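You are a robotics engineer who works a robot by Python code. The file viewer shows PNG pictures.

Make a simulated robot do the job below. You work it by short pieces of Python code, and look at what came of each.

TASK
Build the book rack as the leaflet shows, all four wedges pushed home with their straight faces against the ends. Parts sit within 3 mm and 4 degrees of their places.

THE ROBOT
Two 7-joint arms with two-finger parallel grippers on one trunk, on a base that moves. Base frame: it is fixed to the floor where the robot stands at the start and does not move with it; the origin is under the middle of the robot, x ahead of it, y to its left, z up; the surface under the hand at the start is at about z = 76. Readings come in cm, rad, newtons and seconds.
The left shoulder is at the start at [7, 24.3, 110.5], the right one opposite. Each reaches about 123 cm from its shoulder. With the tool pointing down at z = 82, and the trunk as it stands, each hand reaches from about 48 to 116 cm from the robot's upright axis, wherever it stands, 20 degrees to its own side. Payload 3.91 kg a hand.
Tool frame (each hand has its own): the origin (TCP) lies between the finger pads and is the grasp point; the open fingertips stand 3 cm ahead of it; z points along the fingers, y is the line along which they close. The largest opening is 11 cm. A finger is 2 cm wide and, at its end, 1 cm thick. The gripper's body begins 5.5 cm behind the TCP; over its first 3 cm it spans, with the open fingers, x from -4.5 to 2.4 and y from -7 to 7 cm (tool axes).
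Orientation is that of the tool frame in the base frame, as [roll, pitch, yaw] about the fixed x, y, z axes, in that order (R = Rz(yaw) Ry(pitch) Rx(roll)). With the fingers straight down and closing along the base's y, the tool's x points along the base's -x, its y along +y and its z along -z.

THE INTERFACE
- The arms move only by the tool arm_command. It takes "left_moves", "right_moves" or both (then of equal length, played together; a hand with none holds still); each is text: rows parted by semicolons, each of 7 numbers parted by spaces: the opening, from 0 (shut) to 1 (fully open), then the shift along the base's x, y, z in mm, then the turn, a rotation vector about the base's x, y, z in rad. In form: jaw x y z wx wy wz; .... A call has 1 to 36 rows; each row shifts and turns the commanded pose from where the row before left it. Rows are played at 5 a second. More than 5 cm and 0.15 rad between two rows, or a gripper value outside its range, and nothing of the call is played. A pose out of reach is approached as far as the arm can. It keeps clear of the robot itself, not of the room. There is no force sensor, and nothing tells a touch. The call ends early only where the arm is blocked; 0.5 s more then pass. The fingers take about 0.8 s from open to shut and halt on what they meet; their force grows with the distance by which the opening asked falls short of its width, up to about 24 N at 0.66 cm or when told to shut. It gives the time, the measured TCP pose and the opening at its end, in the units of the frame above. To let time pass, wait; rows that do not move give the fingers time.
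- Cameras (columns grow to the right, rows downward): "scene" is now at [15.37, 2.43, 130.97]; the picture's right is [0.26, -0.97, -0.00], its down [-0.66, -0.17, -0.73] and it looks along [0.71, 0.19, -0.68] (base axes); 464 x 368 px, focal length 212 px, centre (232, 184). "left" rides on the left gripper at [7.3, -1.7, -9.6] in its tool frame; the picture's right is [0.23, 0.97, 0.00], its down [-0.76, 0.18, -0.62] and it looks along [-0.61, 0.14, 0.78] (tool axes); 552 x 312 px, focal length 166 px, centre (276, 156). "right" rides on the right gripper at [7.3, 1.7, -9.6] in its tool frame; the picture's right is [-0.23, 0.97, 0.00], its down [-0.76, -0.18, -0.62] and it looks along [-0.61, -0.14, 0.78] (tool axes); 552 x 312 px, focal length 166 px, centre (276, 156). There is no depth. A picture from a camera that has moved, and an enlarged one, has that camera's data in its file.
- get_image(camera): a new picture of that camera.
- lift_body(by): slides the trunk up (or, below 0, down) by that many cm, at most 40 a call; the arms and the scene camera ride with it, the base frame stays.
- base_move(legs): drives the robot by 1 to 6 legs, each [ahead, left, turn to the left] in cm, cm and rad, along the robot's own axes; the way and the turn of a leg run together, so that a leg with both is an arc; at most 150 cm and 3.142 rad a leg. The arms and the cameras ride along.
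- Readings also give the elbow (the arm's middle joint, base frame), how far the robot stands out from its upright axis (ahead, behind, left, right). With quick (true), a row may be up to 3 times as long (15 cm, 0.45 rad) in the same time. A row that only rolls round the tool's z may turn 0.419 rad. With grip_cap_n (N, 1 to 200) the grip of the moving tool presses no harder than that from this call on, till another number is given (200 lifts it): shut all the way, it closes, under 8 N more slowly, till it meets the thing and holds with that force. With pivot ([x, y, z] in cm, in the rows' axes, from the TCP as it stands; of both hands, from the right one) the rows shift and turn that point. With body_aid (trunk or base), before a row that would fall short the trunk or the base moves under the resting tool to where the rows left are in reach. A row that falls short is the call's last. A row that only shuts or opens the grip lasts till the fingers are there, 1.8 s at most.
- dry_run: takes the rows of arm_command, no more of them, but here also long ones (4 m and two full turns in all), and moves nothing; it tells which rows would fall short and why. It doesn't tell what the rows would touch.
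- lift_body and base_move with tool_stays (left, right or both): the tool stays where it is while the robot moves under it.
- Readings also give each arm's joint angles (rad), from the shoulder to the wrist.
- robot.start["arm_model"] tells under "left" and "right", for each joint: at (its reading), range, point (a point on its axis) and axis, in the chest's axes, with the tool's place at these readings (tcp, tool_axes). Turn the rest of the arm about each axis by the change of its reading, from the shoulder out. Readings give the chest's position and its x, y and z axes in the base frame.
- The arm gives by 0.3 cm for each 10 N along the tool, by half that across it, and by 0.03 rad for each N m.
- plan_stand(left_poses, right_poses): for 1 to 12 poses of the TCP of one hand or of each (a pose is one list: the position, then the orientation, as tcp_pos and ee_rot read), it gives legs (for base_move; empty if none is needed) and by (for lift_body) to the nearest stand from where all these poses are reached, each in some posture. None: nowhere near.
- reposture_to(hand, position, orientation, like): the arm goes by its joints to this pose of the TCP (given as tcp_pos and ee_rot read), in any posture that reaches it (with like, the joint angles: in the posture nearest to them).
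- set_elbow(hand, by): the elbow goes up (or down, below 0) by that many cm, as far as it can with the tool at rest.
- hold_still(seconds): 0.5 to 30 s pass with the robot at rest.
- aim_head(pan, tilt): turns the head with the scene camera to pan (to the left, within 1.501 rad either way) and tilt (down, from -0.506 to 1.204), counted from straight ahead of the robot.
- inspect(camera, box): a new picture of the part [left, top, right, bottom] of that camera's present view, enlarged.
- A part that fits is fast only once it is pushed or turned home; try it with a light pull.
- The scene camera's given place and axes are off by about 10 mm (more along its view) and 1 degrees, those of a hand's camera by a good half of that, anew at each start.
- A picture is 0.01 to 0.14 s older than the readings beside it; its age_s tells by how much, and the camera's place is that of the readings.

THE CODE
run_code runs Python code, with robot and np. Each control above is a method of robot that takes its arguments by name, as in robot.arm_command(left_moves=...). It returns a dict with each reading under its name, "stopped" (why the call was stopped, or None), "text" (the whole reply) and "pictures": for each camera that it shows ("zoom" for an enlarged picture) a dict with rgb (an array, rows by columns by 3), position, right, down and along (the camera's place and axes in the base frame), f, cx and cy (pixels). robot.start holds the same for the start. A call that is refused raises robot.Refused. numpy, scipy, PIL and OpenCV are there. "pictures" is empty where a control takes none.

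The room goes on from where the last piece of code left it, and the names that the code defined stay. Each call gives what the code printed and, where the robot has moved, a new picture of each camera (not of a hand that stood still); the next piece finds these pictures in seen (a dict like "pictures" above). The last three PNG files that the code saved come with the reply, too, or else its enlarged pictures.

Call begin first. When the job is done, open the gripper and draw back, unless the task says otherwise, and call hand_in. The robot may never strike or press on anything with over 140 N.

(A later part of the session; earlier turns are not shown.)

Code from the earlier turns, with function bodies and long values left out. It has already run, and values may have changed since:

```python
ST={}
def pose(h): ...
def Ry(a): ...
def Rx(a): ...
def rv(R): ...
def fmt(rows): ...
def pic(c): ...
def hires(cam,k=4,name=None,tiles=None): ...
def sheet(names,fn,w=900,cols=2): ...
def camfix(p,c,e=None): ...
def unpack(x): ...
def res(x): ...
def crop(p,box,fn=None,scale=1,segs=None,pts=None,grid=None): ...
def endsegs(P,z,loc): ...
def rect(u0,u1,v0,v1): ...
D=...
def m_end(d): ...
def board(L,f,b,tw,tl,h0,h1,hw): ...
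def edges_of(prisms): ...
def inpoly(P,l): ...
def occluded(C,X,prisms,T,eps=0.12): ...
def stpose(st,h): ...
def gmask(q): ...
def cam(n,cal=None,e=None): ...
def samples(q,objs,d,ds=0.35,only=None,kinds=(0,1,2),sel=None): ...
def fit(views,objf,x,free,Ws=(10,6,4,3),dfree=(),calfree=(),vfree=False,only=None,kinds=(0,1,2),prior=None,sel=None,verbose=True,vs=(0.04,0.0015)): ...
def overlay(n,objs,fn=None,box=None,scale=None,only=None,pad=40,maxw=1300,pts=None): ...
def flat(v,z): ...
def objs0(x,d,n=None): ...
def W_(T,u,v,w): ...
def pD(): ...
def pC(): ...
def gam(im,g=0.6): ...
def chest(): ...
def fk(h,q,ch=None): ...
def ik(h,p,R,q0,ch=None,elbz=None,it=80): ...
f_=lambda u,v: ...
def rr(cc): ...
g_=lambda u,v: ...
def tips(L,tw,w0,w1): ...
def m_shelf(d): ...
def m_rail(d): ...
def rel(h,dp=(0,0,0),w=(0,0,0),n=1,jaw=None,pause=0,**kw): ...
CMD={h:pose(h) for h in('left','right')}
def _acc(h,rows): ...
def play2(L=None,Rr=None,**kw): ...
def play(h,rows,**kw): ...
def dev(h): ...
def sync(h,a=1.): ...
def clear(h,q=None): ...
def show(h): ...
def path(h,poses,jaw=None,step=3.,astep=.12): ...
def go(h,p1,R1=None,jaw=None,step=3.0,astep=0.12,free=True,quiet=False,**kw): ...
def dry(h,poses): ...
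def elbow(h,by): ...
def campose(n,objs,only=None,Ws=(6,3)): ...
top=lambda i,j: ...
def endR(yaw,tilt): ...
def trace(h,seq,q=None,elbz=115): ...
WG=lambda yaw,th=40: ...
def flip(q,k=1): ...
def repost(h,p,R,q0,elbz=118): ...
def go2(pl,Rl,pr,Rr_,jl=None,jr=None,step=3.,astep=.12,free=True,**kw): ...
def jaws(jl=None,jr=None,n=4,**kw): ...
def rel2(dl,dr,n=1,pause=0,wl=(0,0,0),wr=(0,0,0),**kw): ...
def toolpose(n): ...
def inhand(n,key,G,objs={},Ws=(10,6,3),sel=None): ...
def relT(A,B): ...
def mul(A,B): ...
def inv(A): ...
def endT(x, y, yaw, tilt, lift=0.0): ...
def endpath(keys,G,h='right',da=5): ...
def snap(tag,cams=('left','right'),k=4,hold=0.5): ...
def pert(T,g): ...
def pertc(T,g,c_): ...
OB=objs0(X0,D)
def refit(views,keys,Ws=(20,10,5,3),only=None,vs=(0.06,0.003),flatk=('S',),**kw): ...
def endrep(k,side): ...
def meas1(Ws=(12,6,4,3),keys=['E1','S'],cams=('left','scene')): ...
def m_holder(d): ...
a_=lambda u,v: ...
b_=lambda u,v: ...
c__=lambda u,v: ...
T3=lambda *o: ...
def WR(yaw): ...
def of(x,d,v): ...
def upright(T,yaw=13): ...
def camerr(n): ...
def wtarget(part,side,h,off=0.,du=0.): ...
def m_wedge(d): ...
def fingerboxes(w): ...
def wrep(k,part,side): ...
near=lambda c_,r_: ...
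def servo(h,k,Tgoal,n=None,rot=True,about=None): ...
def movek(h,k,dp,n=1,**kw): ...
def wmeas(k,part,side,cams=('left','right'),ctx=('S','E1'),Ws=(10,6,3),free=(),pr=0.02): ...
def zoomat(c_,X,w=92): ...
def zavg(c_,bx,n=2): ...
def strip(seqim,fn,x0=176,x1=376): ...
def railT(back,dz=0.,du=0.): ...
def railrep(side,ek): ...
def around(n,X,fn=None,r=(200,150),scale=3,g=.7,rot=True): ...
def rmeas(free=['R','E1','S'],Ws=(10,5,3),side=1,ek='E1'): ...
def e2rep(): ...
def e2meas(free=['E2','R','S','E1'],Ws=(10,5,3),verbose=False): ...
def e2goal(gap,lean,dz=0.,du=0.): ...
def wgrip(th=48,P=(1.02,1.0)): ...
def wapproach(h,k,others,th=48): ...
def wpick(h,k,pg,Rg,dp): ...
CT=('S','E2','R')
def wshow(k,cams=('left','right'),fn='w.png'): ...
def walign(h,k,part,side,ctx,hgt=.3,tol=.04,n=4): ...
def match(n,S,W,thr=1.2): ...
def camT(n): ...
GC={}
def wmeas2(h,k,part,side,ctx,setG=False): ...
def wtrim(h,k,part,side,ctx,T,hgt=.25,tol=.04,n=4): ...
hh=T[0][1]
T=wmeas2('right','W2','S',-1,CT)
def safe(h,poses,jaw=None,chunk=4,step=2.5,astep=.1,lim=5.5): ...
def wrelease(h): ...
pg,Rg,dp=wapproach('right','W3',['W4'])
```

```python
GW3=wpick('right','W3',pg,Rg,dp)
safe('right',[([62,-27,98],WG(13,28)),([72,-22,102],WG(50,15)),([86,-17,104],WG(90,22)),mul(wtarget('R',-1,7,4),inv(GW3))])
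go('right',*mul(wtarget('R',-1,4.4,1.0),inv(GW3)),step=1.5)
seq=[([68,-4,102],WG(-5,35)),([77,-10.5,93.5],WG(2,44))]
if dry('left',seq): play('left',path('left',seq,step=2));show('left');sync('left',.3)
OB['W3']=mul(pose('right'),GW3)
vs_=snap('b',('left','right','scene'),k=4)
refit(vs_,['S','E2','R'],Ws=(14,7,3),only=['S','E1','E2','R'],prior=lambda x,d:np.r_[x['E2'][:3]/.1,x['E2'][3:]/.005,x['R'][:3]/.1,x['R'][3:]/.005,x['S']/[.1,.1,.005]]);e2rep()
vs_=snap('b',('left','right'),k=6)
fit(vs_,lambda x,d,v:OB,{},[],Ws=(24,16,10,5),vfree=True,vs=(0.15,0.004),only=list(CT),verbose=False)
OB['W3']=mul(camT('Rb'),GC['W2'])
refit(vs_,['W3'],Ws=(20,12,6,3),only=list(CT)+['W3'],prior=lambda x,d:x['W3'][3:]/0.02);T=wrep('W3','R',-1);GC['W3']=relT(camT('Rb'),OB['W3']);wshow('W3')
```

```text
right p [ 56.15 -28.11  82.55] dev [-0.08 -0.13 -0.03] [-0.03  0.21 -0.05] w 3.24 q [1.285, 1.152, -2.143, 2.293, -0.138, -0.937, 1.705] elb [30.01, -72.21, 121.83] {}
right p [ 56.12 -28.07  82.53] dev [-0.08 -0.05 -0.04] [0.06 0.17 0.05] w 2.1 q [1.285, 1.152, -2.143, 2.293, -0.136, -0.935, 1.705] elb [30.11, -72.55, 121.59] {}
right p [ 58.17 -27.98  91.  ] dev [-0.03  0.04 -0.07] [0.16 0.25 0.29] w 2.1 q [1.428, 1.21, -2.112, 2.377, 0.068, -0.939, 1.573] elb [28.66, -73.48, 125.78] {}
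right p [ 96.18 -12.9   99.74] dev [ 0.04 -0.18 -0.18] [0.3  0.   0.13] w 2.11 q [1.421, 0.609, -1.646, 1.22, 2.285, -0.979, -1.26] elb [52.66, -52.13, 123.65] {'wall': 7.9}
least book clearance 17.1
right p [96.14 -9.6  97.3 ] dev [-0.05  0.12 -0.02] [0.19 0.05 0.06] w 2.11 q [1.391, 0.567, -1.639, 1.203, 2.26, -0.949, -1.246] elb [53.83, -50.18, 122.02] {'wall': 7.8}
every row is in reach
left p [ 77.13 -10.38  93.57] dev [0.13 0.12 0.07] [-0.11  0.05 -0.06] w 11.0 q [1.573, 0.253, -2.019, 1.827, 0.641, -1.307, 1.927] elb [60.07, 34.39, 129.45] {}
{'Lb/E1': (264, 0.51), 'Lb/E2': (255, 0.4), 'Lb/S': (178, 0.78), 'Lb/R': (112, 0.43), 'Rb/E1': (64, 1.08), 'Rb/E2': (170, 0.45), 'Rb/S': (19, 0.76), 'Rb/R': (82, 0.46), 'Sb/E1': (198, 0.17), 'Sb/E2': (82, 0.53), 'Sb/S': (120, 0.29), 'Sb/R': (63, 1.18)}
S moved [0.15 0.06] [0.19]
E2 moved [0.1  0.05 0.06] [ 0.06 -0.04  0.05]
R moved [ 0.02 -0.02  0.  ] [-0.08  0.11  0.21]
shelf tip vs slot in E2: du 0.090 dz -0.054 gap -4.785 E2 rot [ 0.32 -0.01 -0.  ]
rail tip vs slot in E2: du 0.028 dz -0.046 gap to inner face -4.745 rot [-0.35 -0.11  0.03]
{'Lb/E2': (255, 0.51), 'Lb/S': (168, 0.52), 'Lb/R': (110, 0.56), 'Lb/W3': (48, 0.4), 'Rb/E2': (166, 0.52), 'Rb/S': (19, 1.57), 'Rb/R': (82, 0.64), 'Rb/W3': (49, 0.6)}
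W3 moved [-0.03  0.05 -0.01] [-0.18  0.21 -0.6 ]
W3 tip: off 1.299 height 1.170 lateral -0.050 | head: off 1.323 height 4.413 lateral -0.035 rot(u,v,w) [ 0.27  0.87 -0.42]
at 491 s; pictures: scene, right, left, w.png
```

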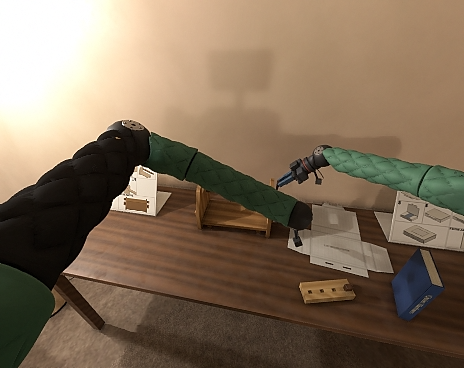

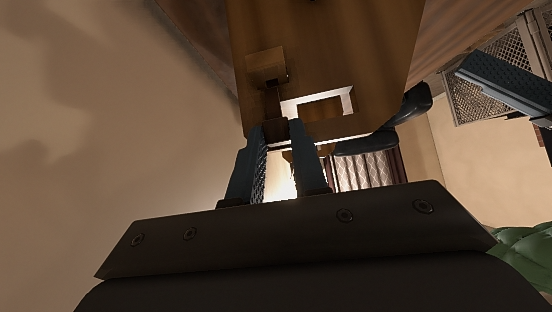

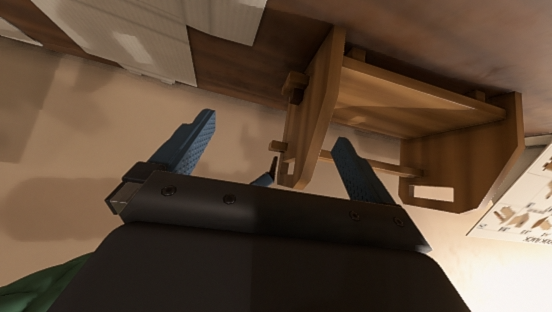

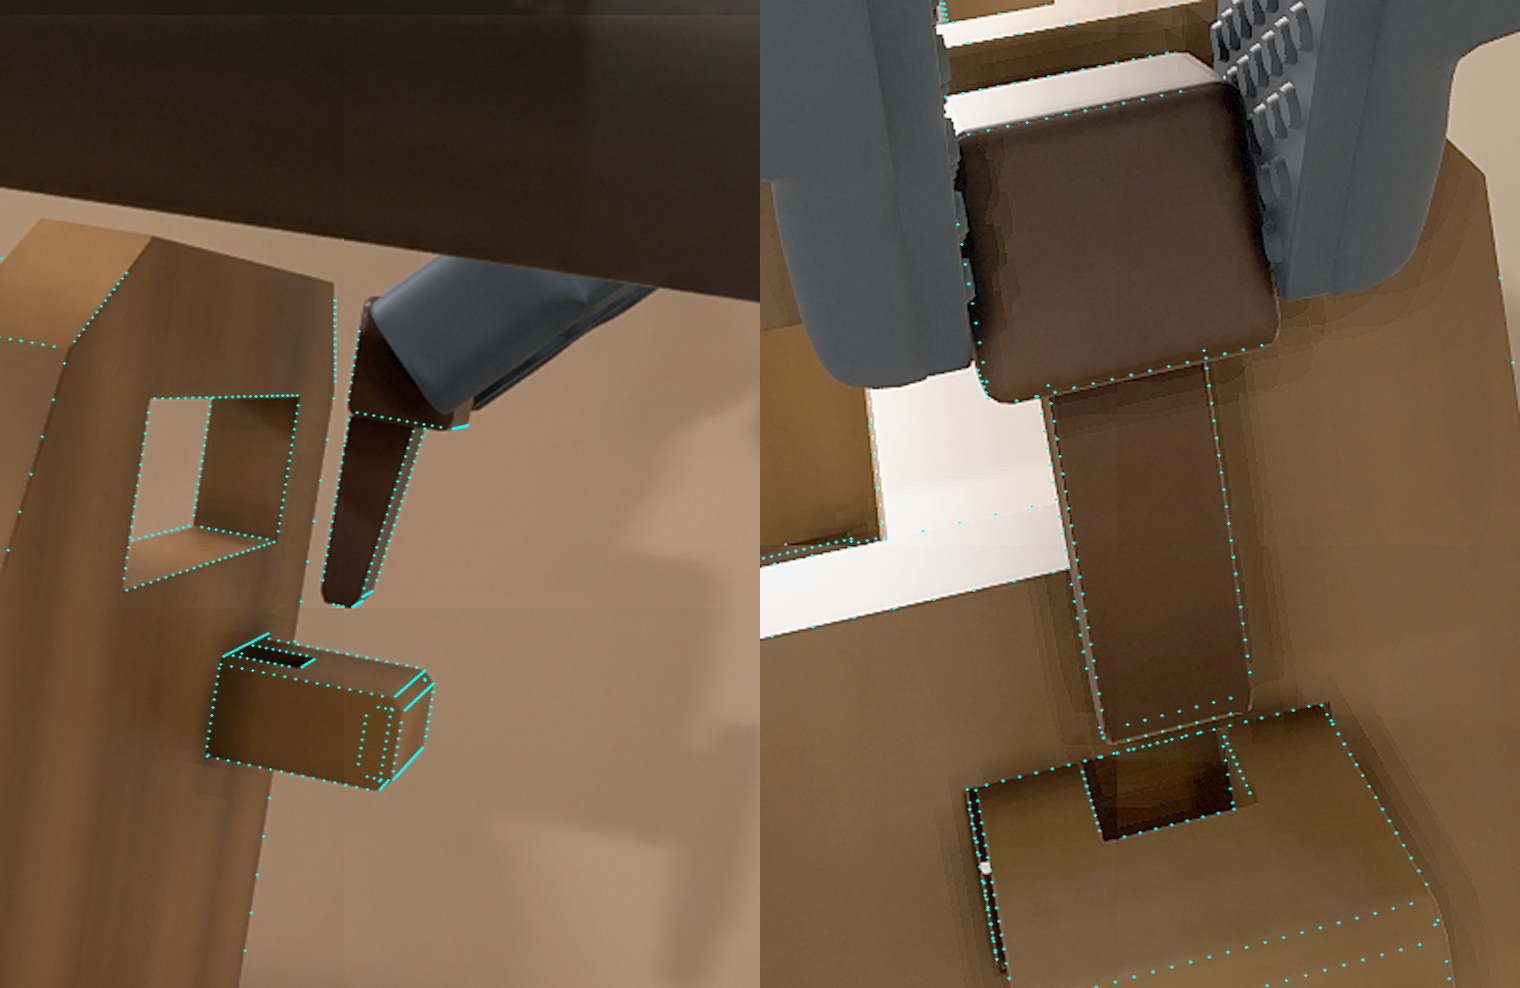

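```python
def wtrim(h,k,part,side,ctx,T,hgt=.25,tol=.04,n=5,off=.17):
    for i in range(n):
        tip=W_(T,0,-D['b_L'],0)
        if abs(tip[2])<tol and off-.1<tip[0]<off+.14 and tip[1]<hgt+.15: return T,True
        d_=wtarget(part,side,0)[1]@np.array([off-tip[0],hgt-tip[1],-tip[2]])*.7
        movek(h,k,d_);T=wmeas2(h,k,part,side,ctx)
    return T,False
Tg=wtarget('R',-1,D['b_L']+.45,0.35);servo('right','W3',Tg,rot=False,about=(0,-D['b_L'],0));T=wmeas2('right','W3','R',-1,CT)
T,ok=wtrim('right','W3','R',-1,CT,T,off=.24)
if ok: movek('right','W3',[0,0,-.6],n=3);T=wmeas2('right','W3','R',-1,CT)
wshow('W3')
```

```text
right p [96.22 -8.79 96.66] dev [ 0.09 -0.05  0.06] [-0.1  -0.01  0.05] w 2.11 q [1.393, 0.552, -1.655, 1.203, 2.255, -0.932, -1.237] elb [54.43, -49.32, 122.04] {'wall': 7.8}
W3 tip: off 0.164 height 0.477 lateral -0.034 | head: off 0.166 height 3.720 lateral -0.019 rot(u,v,w) [ 0.26  0.97 -0.03]
W3 moved [-0.01 -0.01  0.  ] [ 0.1  -0.18 -0.16]
W3 tip: off 0.164 height 0.480 lateral -0.043 | head: off 0.172 height 3.723 lateral -0.019 rot(u,v,w) [ 0.44  0.81 -0.13]
right p [96.05 -8.78 96.59] dev [-0.05  0.01  0.16] [-0.1  -0.05  0.01] w 2.11 q [1.393, 0.553, -1.655, 1.206, 2.255, -0.93, -1.237] elb [54.01, -49.49, 121.96] {'wall': 7.9}
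W3 tip: off 0.181 height 0.379 lateral 0.045 | head: off 0.185 height 3.622 lateral 0.058 rot(u,v,w) [ 0.24  1.   -0.06]
W3 moved [ 0.   -0.01 -0.  ] [ 0.01 -0.03 -0.18]
W3 tip: off 0.186 height 0.378 lateral 0.039 | head: off 0.190 height 3.622 lateral 0.054 rot(u,v,w) [ 0.26  0.82 -0.07]
right p [96.05 -8.81 95.98] dev [-0.05 -0.02  0.15] [-0.1  -0.01 -0.06] w 2.11 q [1.382, 0.55, -1.649, 1.197, 2.251, -0.93, -1.244] elb [54.02, -49.33, 121.75] {'wall': 7.8}
W3 tip: off 0.206 height -0.286 lateral -0.011 | head: off 0.210 height 2.957 lateral 0.003 rot(u,v,w) [ 0.24  0.97 -0.06]
W3 moved [ 0.  0. -0.] [-0.12  0.01 -0.22]
W3 tip: off 0.212 height -0.290 lateral -0.018 | head: off 0.209 height 2.953 lateral -0.005 rot(u,v,w) [0.23 0.75 0.06]
at 495 s; pictures: scene, right, w.png
```

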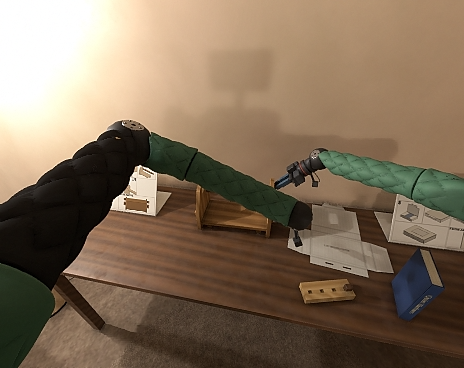

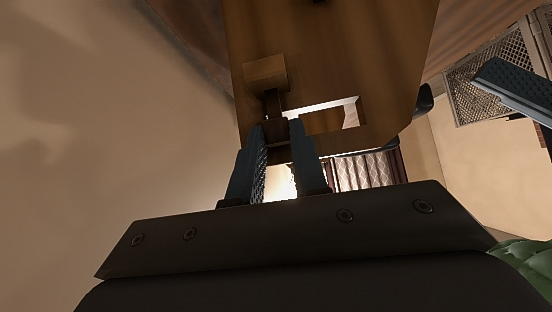

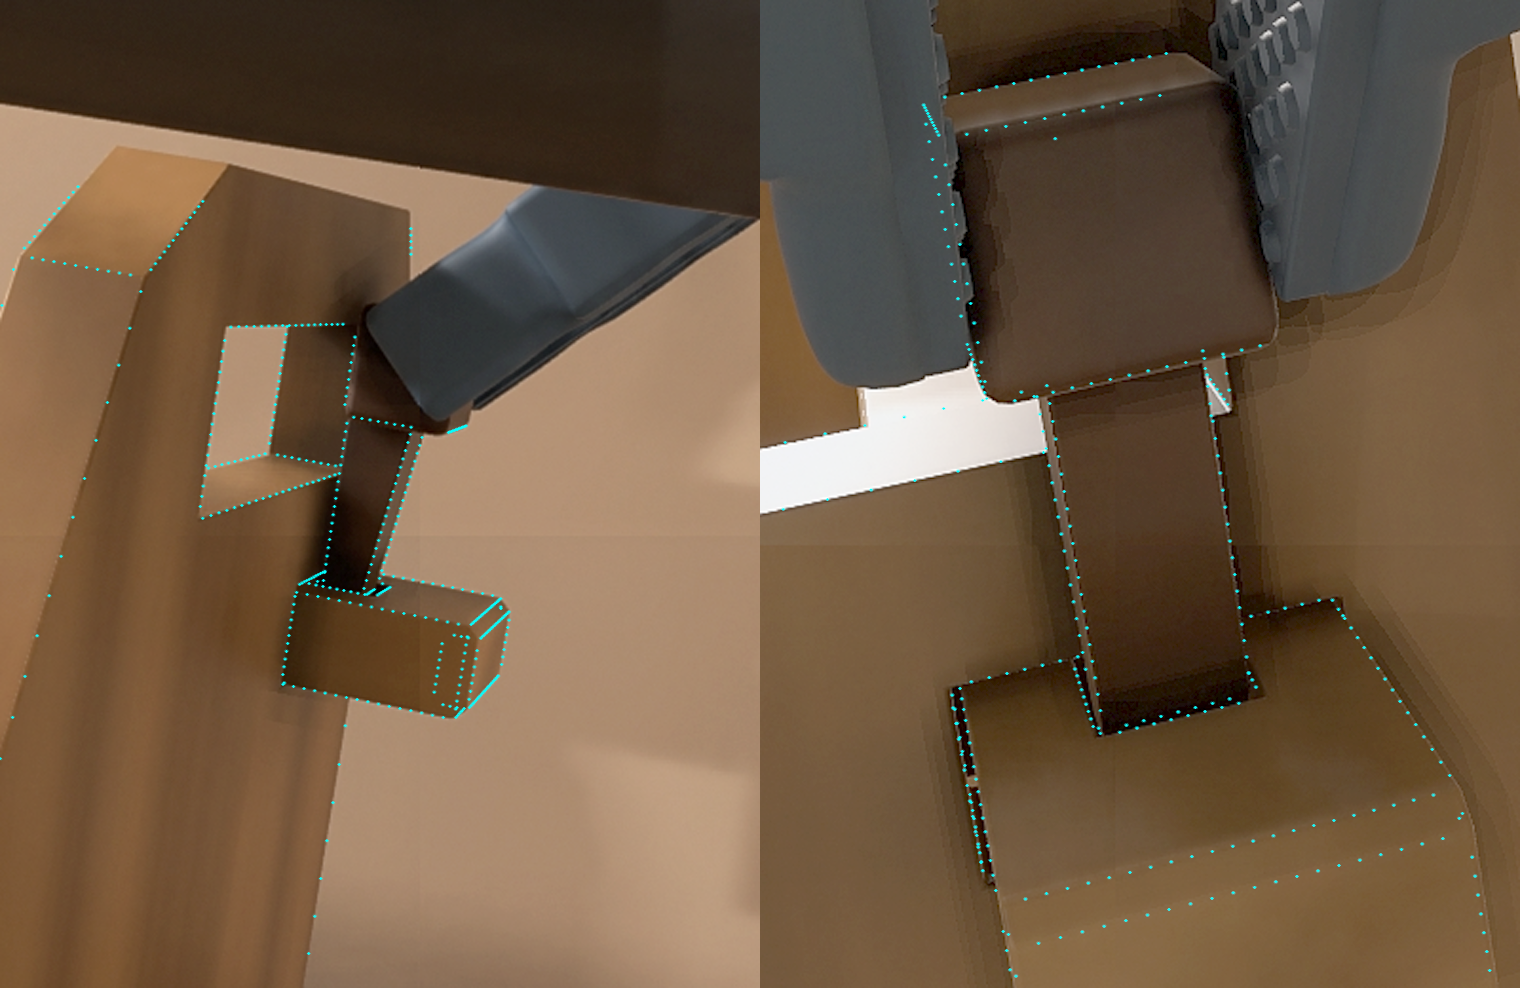

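```python
movek('right','W3',[0,0.02,-1.5],n=6);T=wmeas2('right','W3','R',-1,CT)
movek('right','W3',[0,max(T[0][0]-.08,0),-(T[0][1]-.35)],n=5);T=wmeas2('right','W3','R',-1,CT)
movek('right','W3',[0,0.02,-T[0][1]],n=3);T=wmeas2('right','W3','R',-1,CT)
movek('right','W3',[0,0,-.5],n=3);T=wmeas2('right','W3','R',-1,CT);wshow('W3')
```

```text
right p [96.03 -8.7  94.45] dev [-0.07  0.07  0.12] [-0.1  -0.01  0.05] w 2.11 q [1.363, 0.543, -1.642, 1.185, 2.244, -0.927, -1.257] elb [54.16, -49.29, 120.77] {'wall': 7.8}
W3 tip: off 0.158 height -1.753 lateral 0.020 | head: off 0.175 height 1.490 lateral 0.034 rot(u,v,w) [ 0.23  1.1  -0.29]
W3 moved [ 0.01  0.01 -0.  ] [-0.22  0.12 -0.21]
W3 tip: off 0.160 height -1.759 lateral 0.017 | head: off 0.164 height 1.484 lateral 0.024 rot(u,v,w) [ 0.12  0.89 -0.07]
right p [96.15 -8.7  93.24] dev [ 0.05 -0.02  0.04] [-0.1  -0.05 -0.11] w 2.11 q [1.353, 0.538, -1.651, 1.173, 2.255, -0.918, -1.274] elb [54.4, -48.43, 120.23] {'wall': 7.9}
W3 tip: off 0.059 height -2.948 lateral 0.041 | head: off 0.070 height 0.295 lateral 0.057 rot(u,v,w) [ 0.28  1.02 -0.19]
W3 moved [-0.   -0.02  0.  ] [ 0.37 -0.07 -0.04]
W3 tip: off 0.053 height -2.939 lateral 0.037 | head: off 0.085 height 0.304 lateral 0.057 rot(u,v,w) [ 0.36  0.98 -0.56]
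right p [96.12 -8.79 93.04] dev [ 0.02 -0.13  0.14] [-0.16  0.08  0.03] w 2.11 q [1.349, 0.536, -1.648, 1.168, 2.253, -0.92, -1.276] elb [54.31, -48.44, 119.96] {'wall': 7.8}
W3 tip: off 0.059 height -3.160 lateral 0.007 | head: off 0.072 height 0.083 lateral 0.022 rot(u,v,w) [ 0.28  1.07 -0.23]
W3 moved [ 0.02 -0.03  0.02] [ 0.27  0.03 -0.18]
W3 tip: off 0.065 height -3.139 lateral -0.012 | head: off 0.093 height 0.104 lateral 0.002 rot(u,v,w) [ 0.25  0.88 -0.5 ]
right p [96.12 -8.79 93.  ] dev [ 0.02 -0.13  0.6 ] [ 0.3   0.03 -0.01] w 2.11 q [1.342, 0.532, -1.639, 1.159, 2.257, -0.923, -1.285] elb [54.19, -48.59, 119.5] {'wall': 7.9}
W3 tip: off 0.015 height -3.173 lateral -0.009 | head: off 0.051 height 0.070 lateral 0.006 rot(u,v,w) [ 0.27  1.29 -0.64]
W3 moved [ 0.01 -0.02  0.01] [ 0.19  0.06 -0.19]
W3 tip: off 0.026 height -3.159 lateral -0.015 | head: off 0.073 height 0.084 lateral -0.004 rot(u,v,w) [ 0.22  1.1  -0.83]
at 502 s; pictures: scene, right, w.png
```

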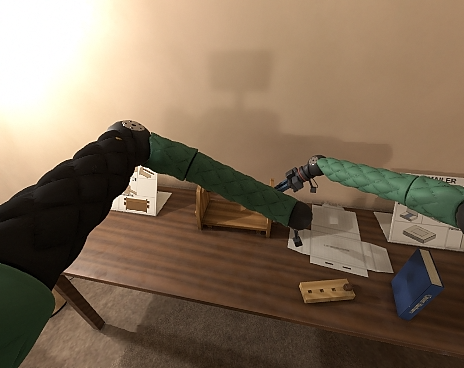

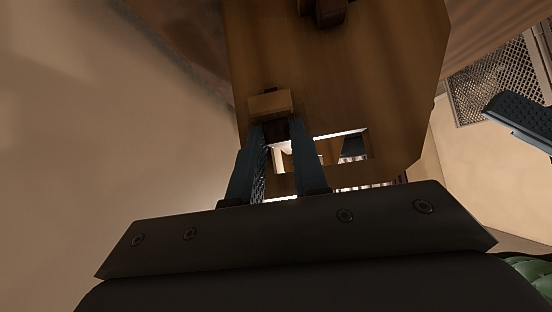

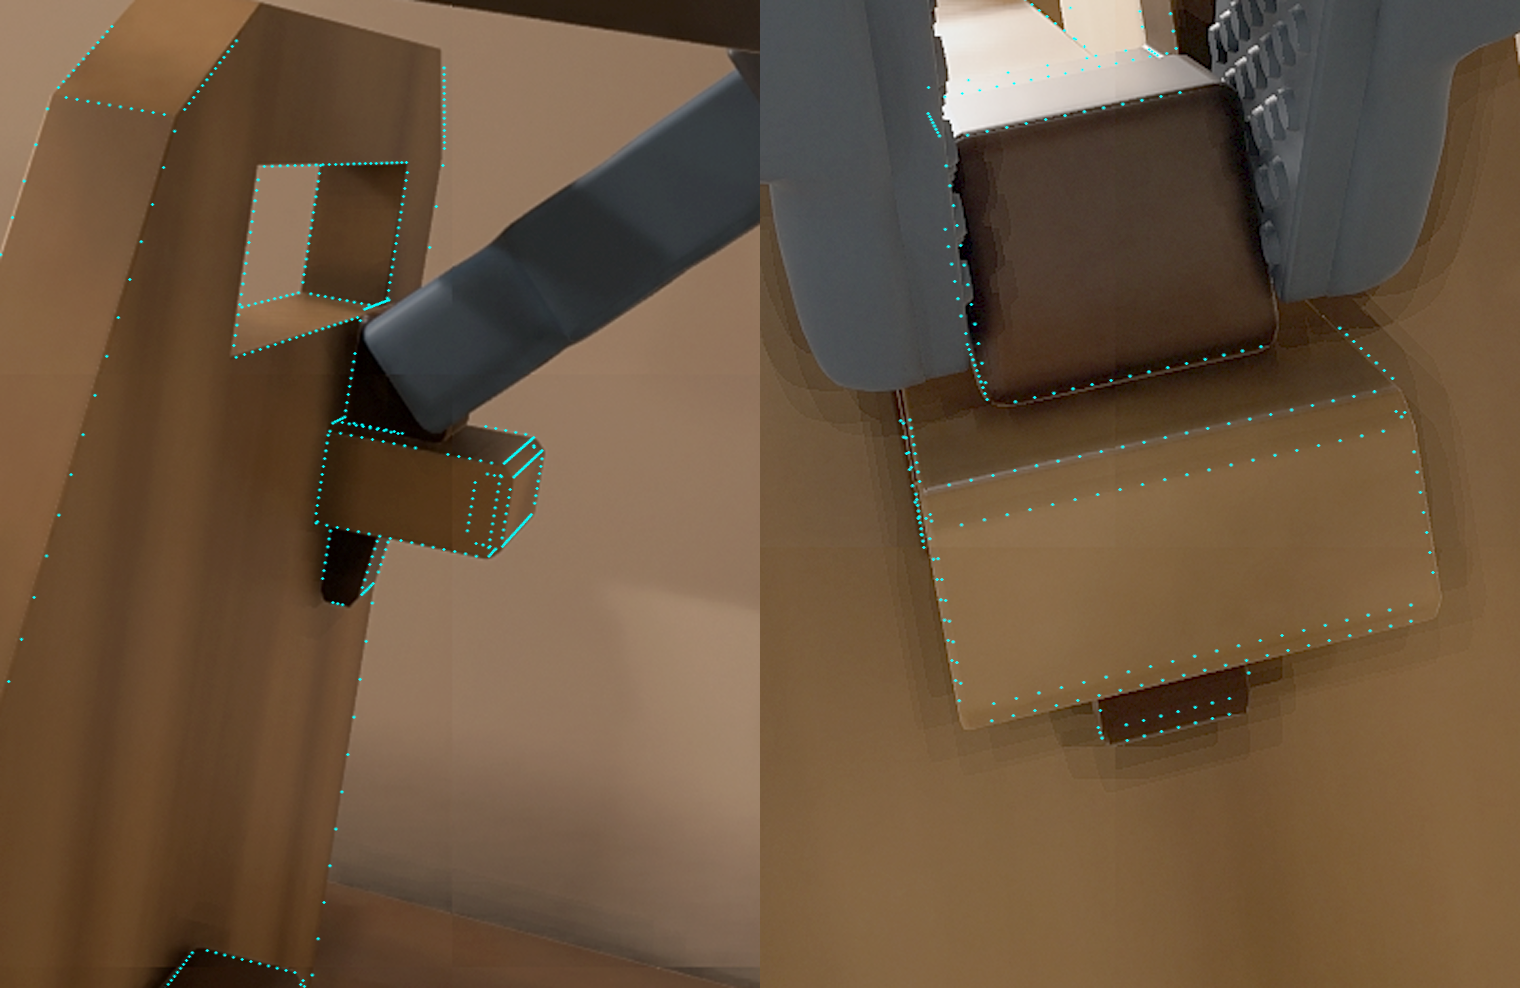

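```python
wrelease('right')
safe('right',[([86,-16,110],WG(80,18))])
go('left',[66,-12,98],WG(5,38))
_wg=wgrip
def wgrip(th=37,P=(1.12,0.9)): return _wg(th,P)
pg,Rg=mul(upright(OB['W4']),wgrip(37))
seq=[(pg+[0,0,8],Rg),(pg-Rg[:,2]*3,Rg),(pg,Rg)]
trace('left',seq,elbz=120)
if dry('left',seq): pg,Rg,dp=wapproach('left','W4',[],th=37)
```

```text
right p [96.08 -8.68 92.81] dev [-0.02 -0.02  0.01] [0.25 0.23 0.08] w 3.49 q [1.342, 0.534, -1.639, 1.164, 2.251, -0.923, -1.279] elb [54.16, -48.77, 120.01] {'wall': 7.7}
right p [ 86.   -16.04 110.07] dev [-0.   -0.04  0.07] [0.05 0.02 0.2 ] w 3.49 q [1.778, 0.71, -1.913, 1.634, 1.881, -1.086, -0.576] elb [49.61, -56.75, 139.32] {}
least book clearance 25.1
left p [ 66.06 -11.98  98.19] dev [0.06 0.02 0.19] [ 0.24  0.21 -0.19] w 11.0 q [1.59, 0.239, -1.95, 2.018, 0.784, -1.491, 2.026] elb [60.53, 33.92, 131.19] {}
[ 57.51 -32.01  90.87] [ 1.37 -0.16 -1.9   1.68  0.8  -1.67  2.19] 0.0 [ 59.05  11.79 120.  ] {}
[ 55.75 -32.42  85.27] [ 1.38 -0.22 -2.02  1.64  0.82 -1.59  2.28] 0.0 [ 58.31   9.   120.  ] {}
[ 57.51 -32.01  82.87] [ 1.38 -0.23 -2.07  1.6   0.82 -1.53  2.28] 0.0 [ 58.25   8.81 120.  ] {}
every row is in reach
left p [ 57.49 -32.    90.8 ] dev [-0.02  0.01 -0.07] [ 0.05  0.12 -0.25] w 3.28 q [1.421, -0.173, -1.918, 1.71, 0.838, -1.662, 2.218] elb [58.92, 11.72, 121.67] {}
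left p [ 55.82 -32.38  85.37] dev [0.07 0.04 0.1 ] [0.14 0.14 0.39] w 3.28 q [1.347, -0.195, -1.976, 1.663, 0.782, -1.642, 2.253] elb [57.8, 10.39, 118.21] {}
cam err [-0.01  0.21  0.29] [-0.27  0.3   0.02]
at 514 s; pictures: scene, right, left, a.png
```

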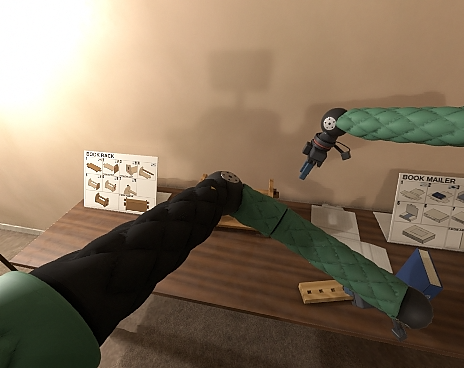

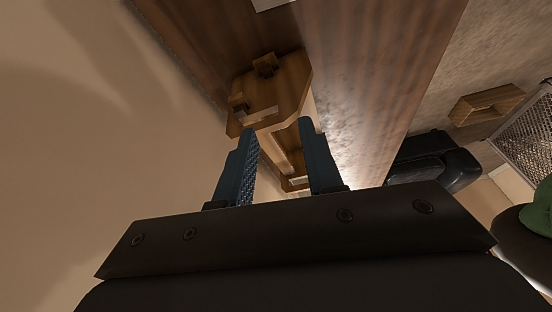

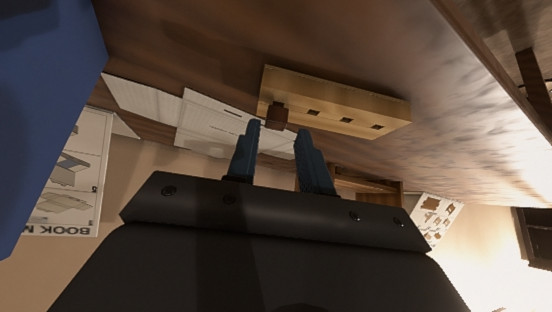

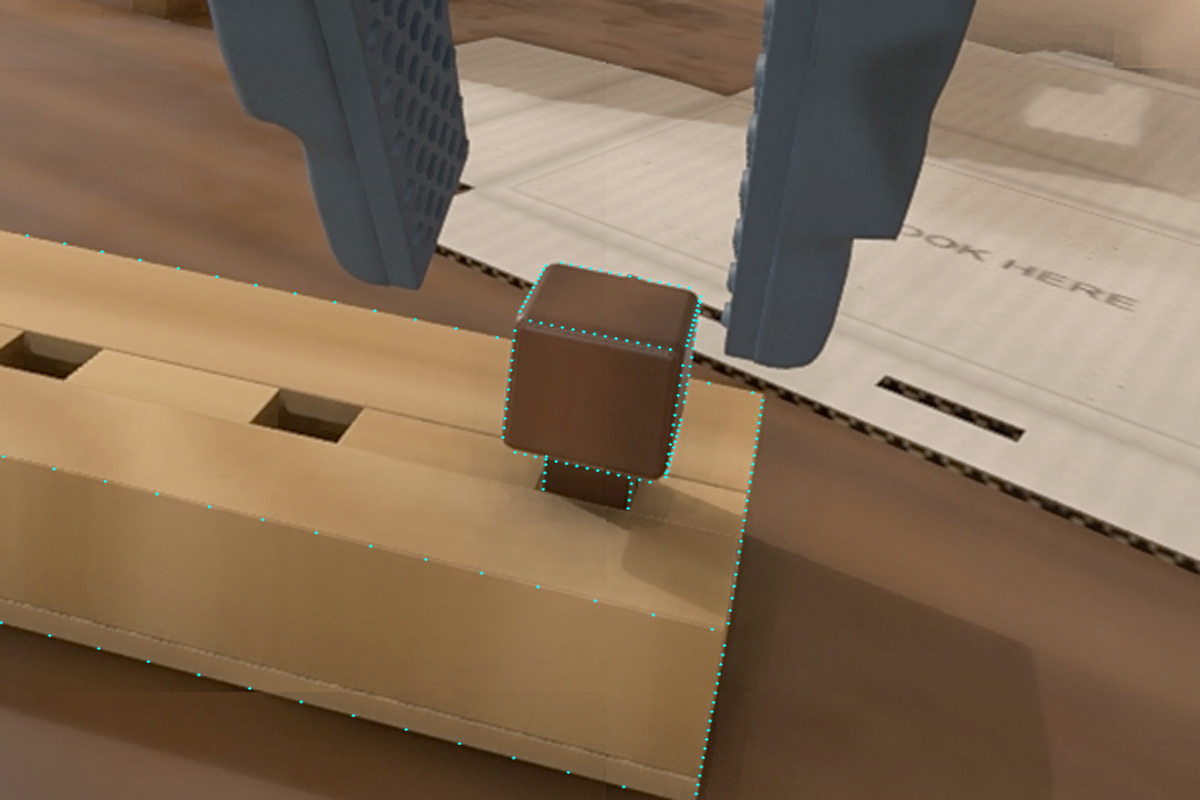

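```python
GW4=wpick('left','W4',pg,Rg,dp)
seq=[([60,-12,102],WG(5,25)),([66,15,106],WG(-35,18)),([76,38,106],WG(-90,22)),mul(wtarget('R',1,7,3.5),inv(GW4))]
trace('left',seq+[mul(wtarget('R',1,0,0),inv(GW4))],elbz=125)
assert dry('left',seq)
for ps in seq: go('left',*ps,step=2.5,astep=.1)
go('left',*mul(wtarget('R',1,4.4,1.0),inv(GW4)),step=1.5)
```

```text
left p [ 57.74 -32.13  82.64] dev [ 0.23  0.01 -0.06] [0.23 0.16 0.35] w 3.28 q [1.319, -0.19, -1.995, 1.613, 0.752, -1.6, 2.231] elb [57.66, 11.14, 116.72] {}
left p [ 57.63 -32.07  82.66] dev [ 0.05  0.06 -0.02] [-0.13 -0.31 -0.1 ] w 2.13 q [1.321, -0.19, -1.997, 1.616, 0.745, -1.6, 2.232] elb [57.72, 10.83, 116.68] {}
left p [ 59.52 -32.24  91.18] dev [-0.06 -0.11 -0.  ] [-0.13 -0.31 -0.1 ] w 2.13 q [1.393, -0.157, -1.887, 1.677, 0.803, -1.669, 2.169] elb [58.91, 12.1, 120.61] {}
[ 60 -12 102] [ 1.46  0.3  -1.71  2.09  0.97 -1.61  1.9 ] 0.0 [ 59.6   36.44 125.  ] {}
[ 66  15 106] [ 1.38  0.92 -1.5   2.18  1.23 -1.31  0.67] 0.0 [ 42.2   64.68 125.  ] {}
[ 76  38 106] [ 1.29  1.12 -1.36  1.75  1.77 -1.34 -1.  ] 0.0 [ 33.13  70.92 125.  ] {}
[ 96.49  33.94 100.04] [ 1.42  0.75 -1.62  1.08  2.17 -1.22 -1.41] 0.0 [ 49.02  57.71 125.  ] {}
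[96.48 30.43 93.05] [ 1.45  0.68 -1.83  1.05  2.32 -1.08 -1.49] 0.0 [ 51.16  54.91 125.  ] {'leafL': 4.6}
every row is in reach
left p [ 59.95 -11.97 102.07] dev [-0.05  0.03  0.07] [-0.32 -0.24 -0.08] w 2.13 q [1.529, 0.291, -1.751, 2.108, 1.014, -1.58, 1.95] elb [59.81, 36.29, 127.55] {}
left p [ 65.94  14.9  105.93] dev [-0.06 -0.1  -0.07] [-0.4   0.15  0.22] w 2.13 q [1.663, 0.909, -1.803, 2.208, 1.3, -1.166, 0.752] elb [43.27, 64.83, 132.86] {}
left p [ 75.85  38.09 105.71] dev [-0.15  0.09 -0.29] [-0.35  0.24  0.2 ] w 2.13 q [1.59, 1.141, -1.721, 1.785, 1.874, -1.21, -1.005] elb [33.1, 71.78, 130.97] {}
left p [96.68 34.17 99.91] dev [ 0.19  0.23 -0.13] [ 0.04  0.14 -0.35] w 2.13 q [1.44, 0.766, -1.627, 1.127, 2.157, -1.215, -1.389] elb [48.31, 59.06, 125.26] {'wall': 7.2}
left p [96.53 31.4  97.5 ] dev [ 0.05 -0.03  0.05] [ 0.04  0.14 -0.24] w 2.13 q [1.41, 0.744, -1.621, 1.14, 2.136, -1.175, -1.368] elb [48.9, 57.76, 124.14] {'leafL': 7.3, 'wall': 7.4}
at 533 s; pictures: scene, left
```

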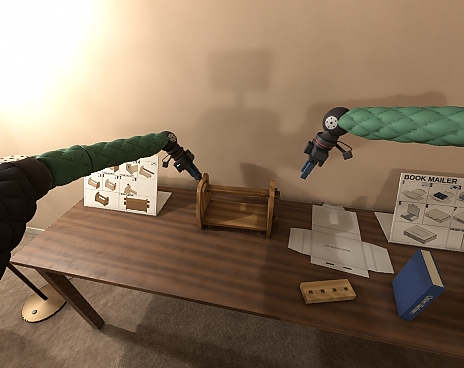

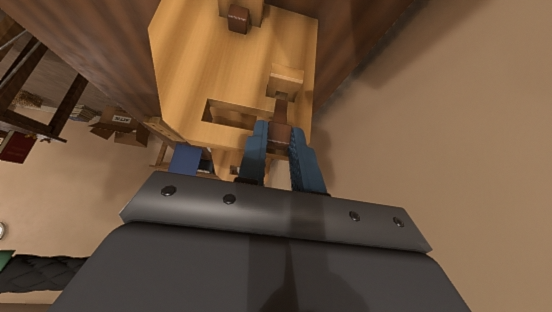

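```python
seq=[([70,-10,108],WG(45,18)),([66,14,104],WG(12,28)),([70,30,98],WG(2,40)),([77,32,93.5],WG(0,44))]
trace('right',seq,elbz=122)
assert dry('right',seq)
safe('right',seq,jaw=1)
CT=('S','E1','R')
OB['W4']=mul(pose('left'),GW4)
vs_=snap('b',('left','right','scene'),k=4)
refit(vs_,['S','E1','R'],Ws=(14,7,3),only=['S','E1','E2','R'],prior=lambda x,d:np.r_[x['E1'][:3]/.1,x['E1'][3:]/.005,x['R'][:3]/.1,x['R'][3:]/.005,x['S']/[.1,.1,.005]]);endrep('E1',1);railrep(1,'E1')
vs_=snap('b',('left','right'),k=6)
fit(vs_,lambda x,d,v:OB,{},[],Ws=(24,16,10,5),vfree=True,vs=(0.15,0.004),only=list(CT),verbose=False)
refit(vs_,['W4'],Ws=(26,18,12,6,3),only=list(CT)+['W4'],prior=lambda x,d:x['W4'][3:]/0.02);T=wrep('W4','R',1);GC['W4']=relT(camT('Lb'),OB['W4']);wshow('W4')
```

```text
[ 70 -10 108] [ 1.33  0.8  -1.38  2.07  1.29 -1.38  0.47] 0.0 [ 46.84 -60.26 122.  ] {}
[ 66  14 104] [ 1.4   0.32 -1.6   2.    0.9  -1.51  1.49] 0.0 [ 59.09 -37.85 122.  ] {}
[70 30 98] [ 1.42 -0.02 -1.77  1.65  0.7  -1.5   1.76] 0.0 [ 60.67 -19.48 122.  ] {}
[77.  32.  93.5] [ 1.42 -0.09 -1.86  1.44  0.66 -1.36  1.78] 0.0 [ 60.2  -15.65 122.  ] {}
every row is in reach
right p [77.07 31.98 93.45] dev [ 0.07 -0.02 -0.05] [-0.07  0.51 -0.03] w 11.0 q [1.618, -0.148, -2.053, 1.48, 0.843, -1.246, 1.937] elb [60.22, -13.23, 131.0] {}
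least book clearance 32.6
{'Lb/E1': (199, 0.25), 'Lb/E2': (31, 0.18), 'Lb/S': (40, 0.58), 'Lb/R': (98, 0.63), 'Rb/E1': (279, 0.27), 'Rb/E2': (255, 0.39), 'Rb/S': (173, 0.65), 'Rb/R': (117, 0.32), 'Sb/E1': (191, 0.37), 'Sb/E2': (286, 0.45), 'Sb/S': (182, 0.28), 'Sb/R': (126, 0.34)}
S moved [-0.05 -0.04] [-0.06]
E1 moved [-0.   -0.06 -0.01] [ 0.27 -0.03  0.19]
R moved [ 0.01 -0.04 -0.  ] [ 0.03 -0.03 -0.12]
E1 slot centre at inner face: du 0.003  gap to shoulder 0.031 dz 0.039 rot [ 0.05 -0.    0.13]
rail tip vs slot in E1: du 0.004 dz -0.061 gap to inner face -4.763 rot [-0.04 -0.14 -0.17]
{'Lb/E1': (201, 0.31), 'Lb/S': (27, 0.42), 'Lb/R': (97, 0.83), 'Lb/W4': (46, 0.44), 'Rb/E1': (282, 0.26), 'Rb/S': (162, 0.46), 'Rb/R': (120, 0.42), 'Rb/W4': (40, 0.15)}
W4 moved [0.11 0.06 0.01] [-1.05  0.01  0.18]
W4 tip: off 1.054 height 1.204 lateral 0.073 | head: off 1.114 height 4.447 lateral 0.077 rot(u,v,w) [ 0.07  0.02 -1.05]
at 545 s; pictures: scene, right, w.png
```

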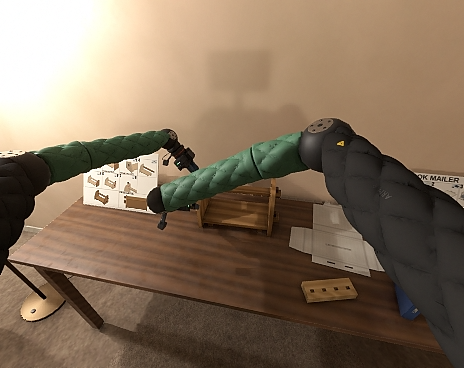

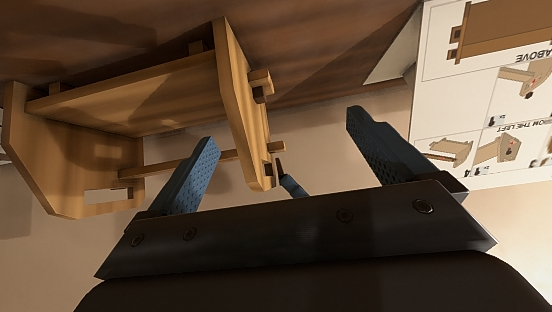

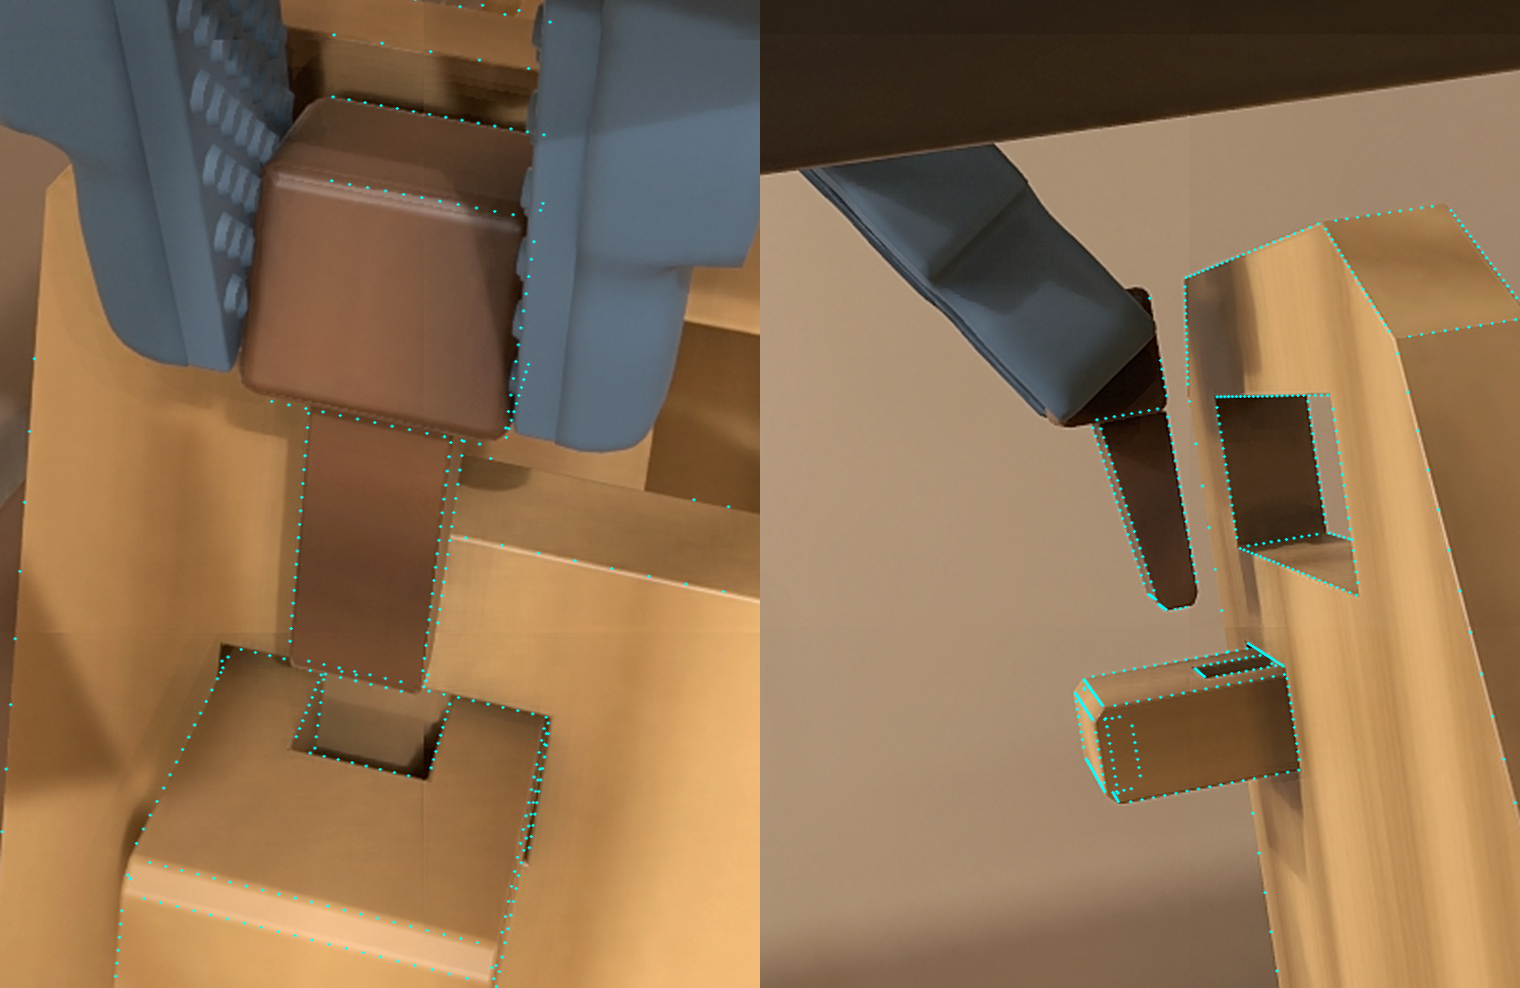

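```python
Tg=wtarget('R',1,D['b_L']+.45,0.3);servo('left','W4',Tg);T=wmeas2('left','W4','R',1,CT)
T,ok=wtrim('left','W4','R',1,CT,T,off=.22,n=6)
if ok: movek('left','W4',[0,0,-.6],n=3);T=wmeas2('left','W4','R',1,CT)
print(ok);wshow('W4')
```

```text
left p [96.38 30.39 96.78] dev [-0.03 -0.17  0.03] [-0.28 -0.21  0.23] w 2.13 q [1.438, 0.738, -1.663, 1.164, 2.138, -1.145, -1.342] elb [48.95, 58.14, 124.3] {'leafL': 7.1, 'wall': 7.7}
W4 tip: off 0.190 height 0.495 lateral -0.085 | head: off 0.210 height 3.738 lateral -0.097 rot(u,v,w) [-0.21  0.33 -0.35]
W4 moved [-0.   -0.01 -0.01] [-0.05 -0.    0.06]
W4 tip: off 0.178 height 0.486 lateral -0.086 | head: off 0.201 height 3.729 lateral -0.098 rot(u,v,w) [-0.21  0.39 -0.4 ]
left p [96.39 30.49 96.57] dev [-0.08 -0.09 -0.02] [-0.28 -0.21  0.23] w 2.13 q [1.436, 0.737, -1.663, 1.162, 2.138, -1.145, -1.344] elb [49.01, 57.94, 124.05] {'leafL': 7.0, 'wall': 7.6}
W4 tip: off 0.178 height 0.381 lateral -0.047 | head: off 0.198 height 3.624 lateral -0.059 rot(u,v,w) [-0.21  0.33 -0.35]
W4 moved [-0.01 -0.01 -0.01] [-0.07 -0.03  0.08]
W4 tip: off 0.166 height 0.374 lateral -0.048 | head: off 0.190 height 3.618 lateral -0.062 rot(u,v,w) [-0.24  0.4  -0.42]
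left p [96.58 30.51 96.55] dev [ 0.08 -0.11  0.05] [ 0.3  -0.08  0.07] w 2.13 q [1.436, 0.733, -1.663, 1.155, 2.135, -1.15, -1.342] elb [49.27, 57.55, 124.03] {'leafL': 7.0, 'wall': 7.5}
W4 tip: off 0.318 height 0.238 lateral 0.074 | head: off 0.316 height 3.482 lateral 0.069 rot(u,v,w) [-0.09  0.32  0.04]
W4 moved [-0.01 -0.01  0.  ] [-0.02 -0.15  0.13]
W4 tip: off 0.308 height 0.244 lateral 0.075 | head: off 0.307 height 3.487 lateral 0.061 rot(u,v,w) [-0.25  0.45  0.03]
left p [96.46 30.46 96.54] dev [ 0.01 -0.1   0.03] [ 0.3  -0.08  0.07] w 2.13 q [1.436, 0.733, -1.663, 1.159, 2.133, -1.148, -1.34] elb [49.27, 57.55, 124.03] {'leafL': 7.1, 'wall': 7.5}
W4 tip: off 0.258 height 0.215 lateral -0.012 | head: off 0.256 height 3.459 lateral -0.017 rot(u,v,w) [-0.09  0.31  0.04]
W4 moved [-0.   -0.01 -0.01] [-0.04  0.01  0.07]
W4 tip: off 0.247 height 0.211 lateral -0.016 | head: off 0.247 height 3.454 lateral -0.021 rot(u,v,w) [-0.08  0.39  0.  ]
left p [96.47 30.47 95.98] dev [ 0.02 -0.09  0.07] [ 0.3  -0.08  0.07] w 2.08 q [1.429, 0.731, -1.662, 1.154, 2.131, -1.145, -1.346] elb [49.05, 57.3, 123.54] {'leafL': 6.6, 'wall': 7.5}
W4 tip: off 0.224 height -0.317 lateral -0.007 | head: off 0.222 height 2.926 lateral -0.013 rot(u,v,w) [-0.1   0.32  0.03]
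W4 moved [-0.   -0.02 -0.02] [0.09 0.08 0.04]
W4 tip: off 0.211 height -0.338 lateral -0.013 | head: off 0.204 height 2.905 lateral -0.014 rot(u,v,w) [-0.02  0.36  0.13]
True
at 552 s; pictures: scene, left, w.png
```

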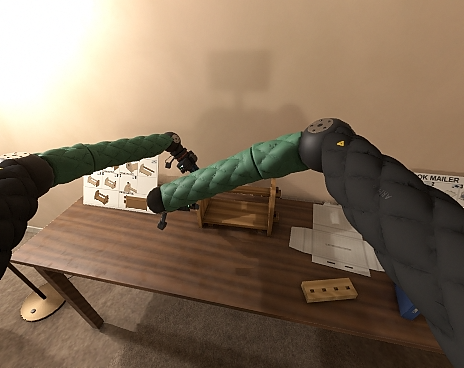

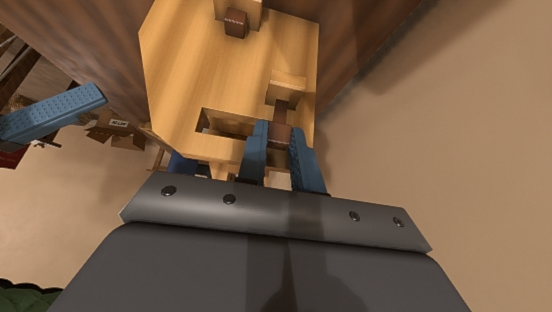

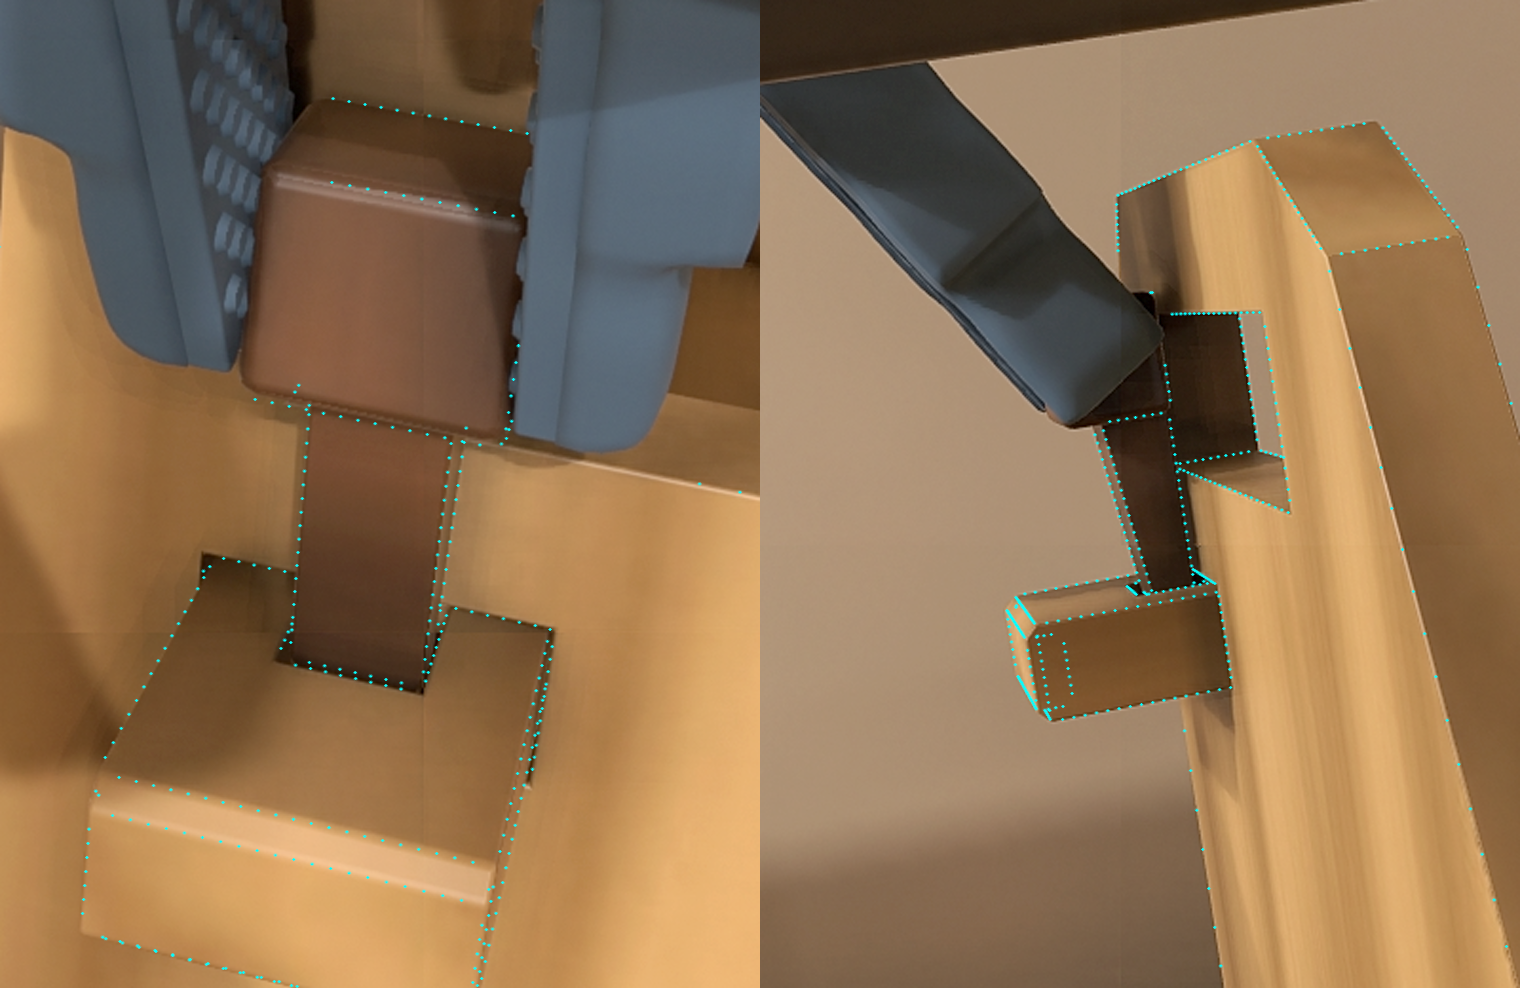

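```python
CT=('S','E1','R')
movek('left','W4',[0,-0.02,-1.5],n=6);T=wmeas2('left','W4','R',1,CT)
print(T)
wshow('W4')
```

```text
left p [96.4  30.55 94.37] dev [-0.05  0.01 -0.04] [ 0.3  -0.08  0.07] w 2.08 q [1.408, 0.726, -1.655, 1.143, 2.126, -1.138, -1.356] elb [49.21, 57.32, 122.47] {'leafL': 5.4, 'wall': 7.6}
W4 tip: off 0.230 height -1.825 lateral -0.040 | head: off 0.228 height 1.418 lateral -0.043 rot(u,v,w) [-0.06  0.3   0.04]
W4 moved [-0.   -0.02 -0.02] [ 0.26  0.07 -0.02]
W4 tip: off 0.233 height -1.847 lateral -0.047 | head: off 0.216 height 1.397 lateral -0.047 rot(u,v,w) [0.01 0.27 0.3 ]
(array([ 0.22,  1.4 , -0.05]), array([[ 1.  , -0.01,  0.  ],
       [ 0.01,  1.  , -0.  ],
       [-0.  ,  0.  ,  1.  ]]))
at 554 s; pictures: scene, left, w.png
```

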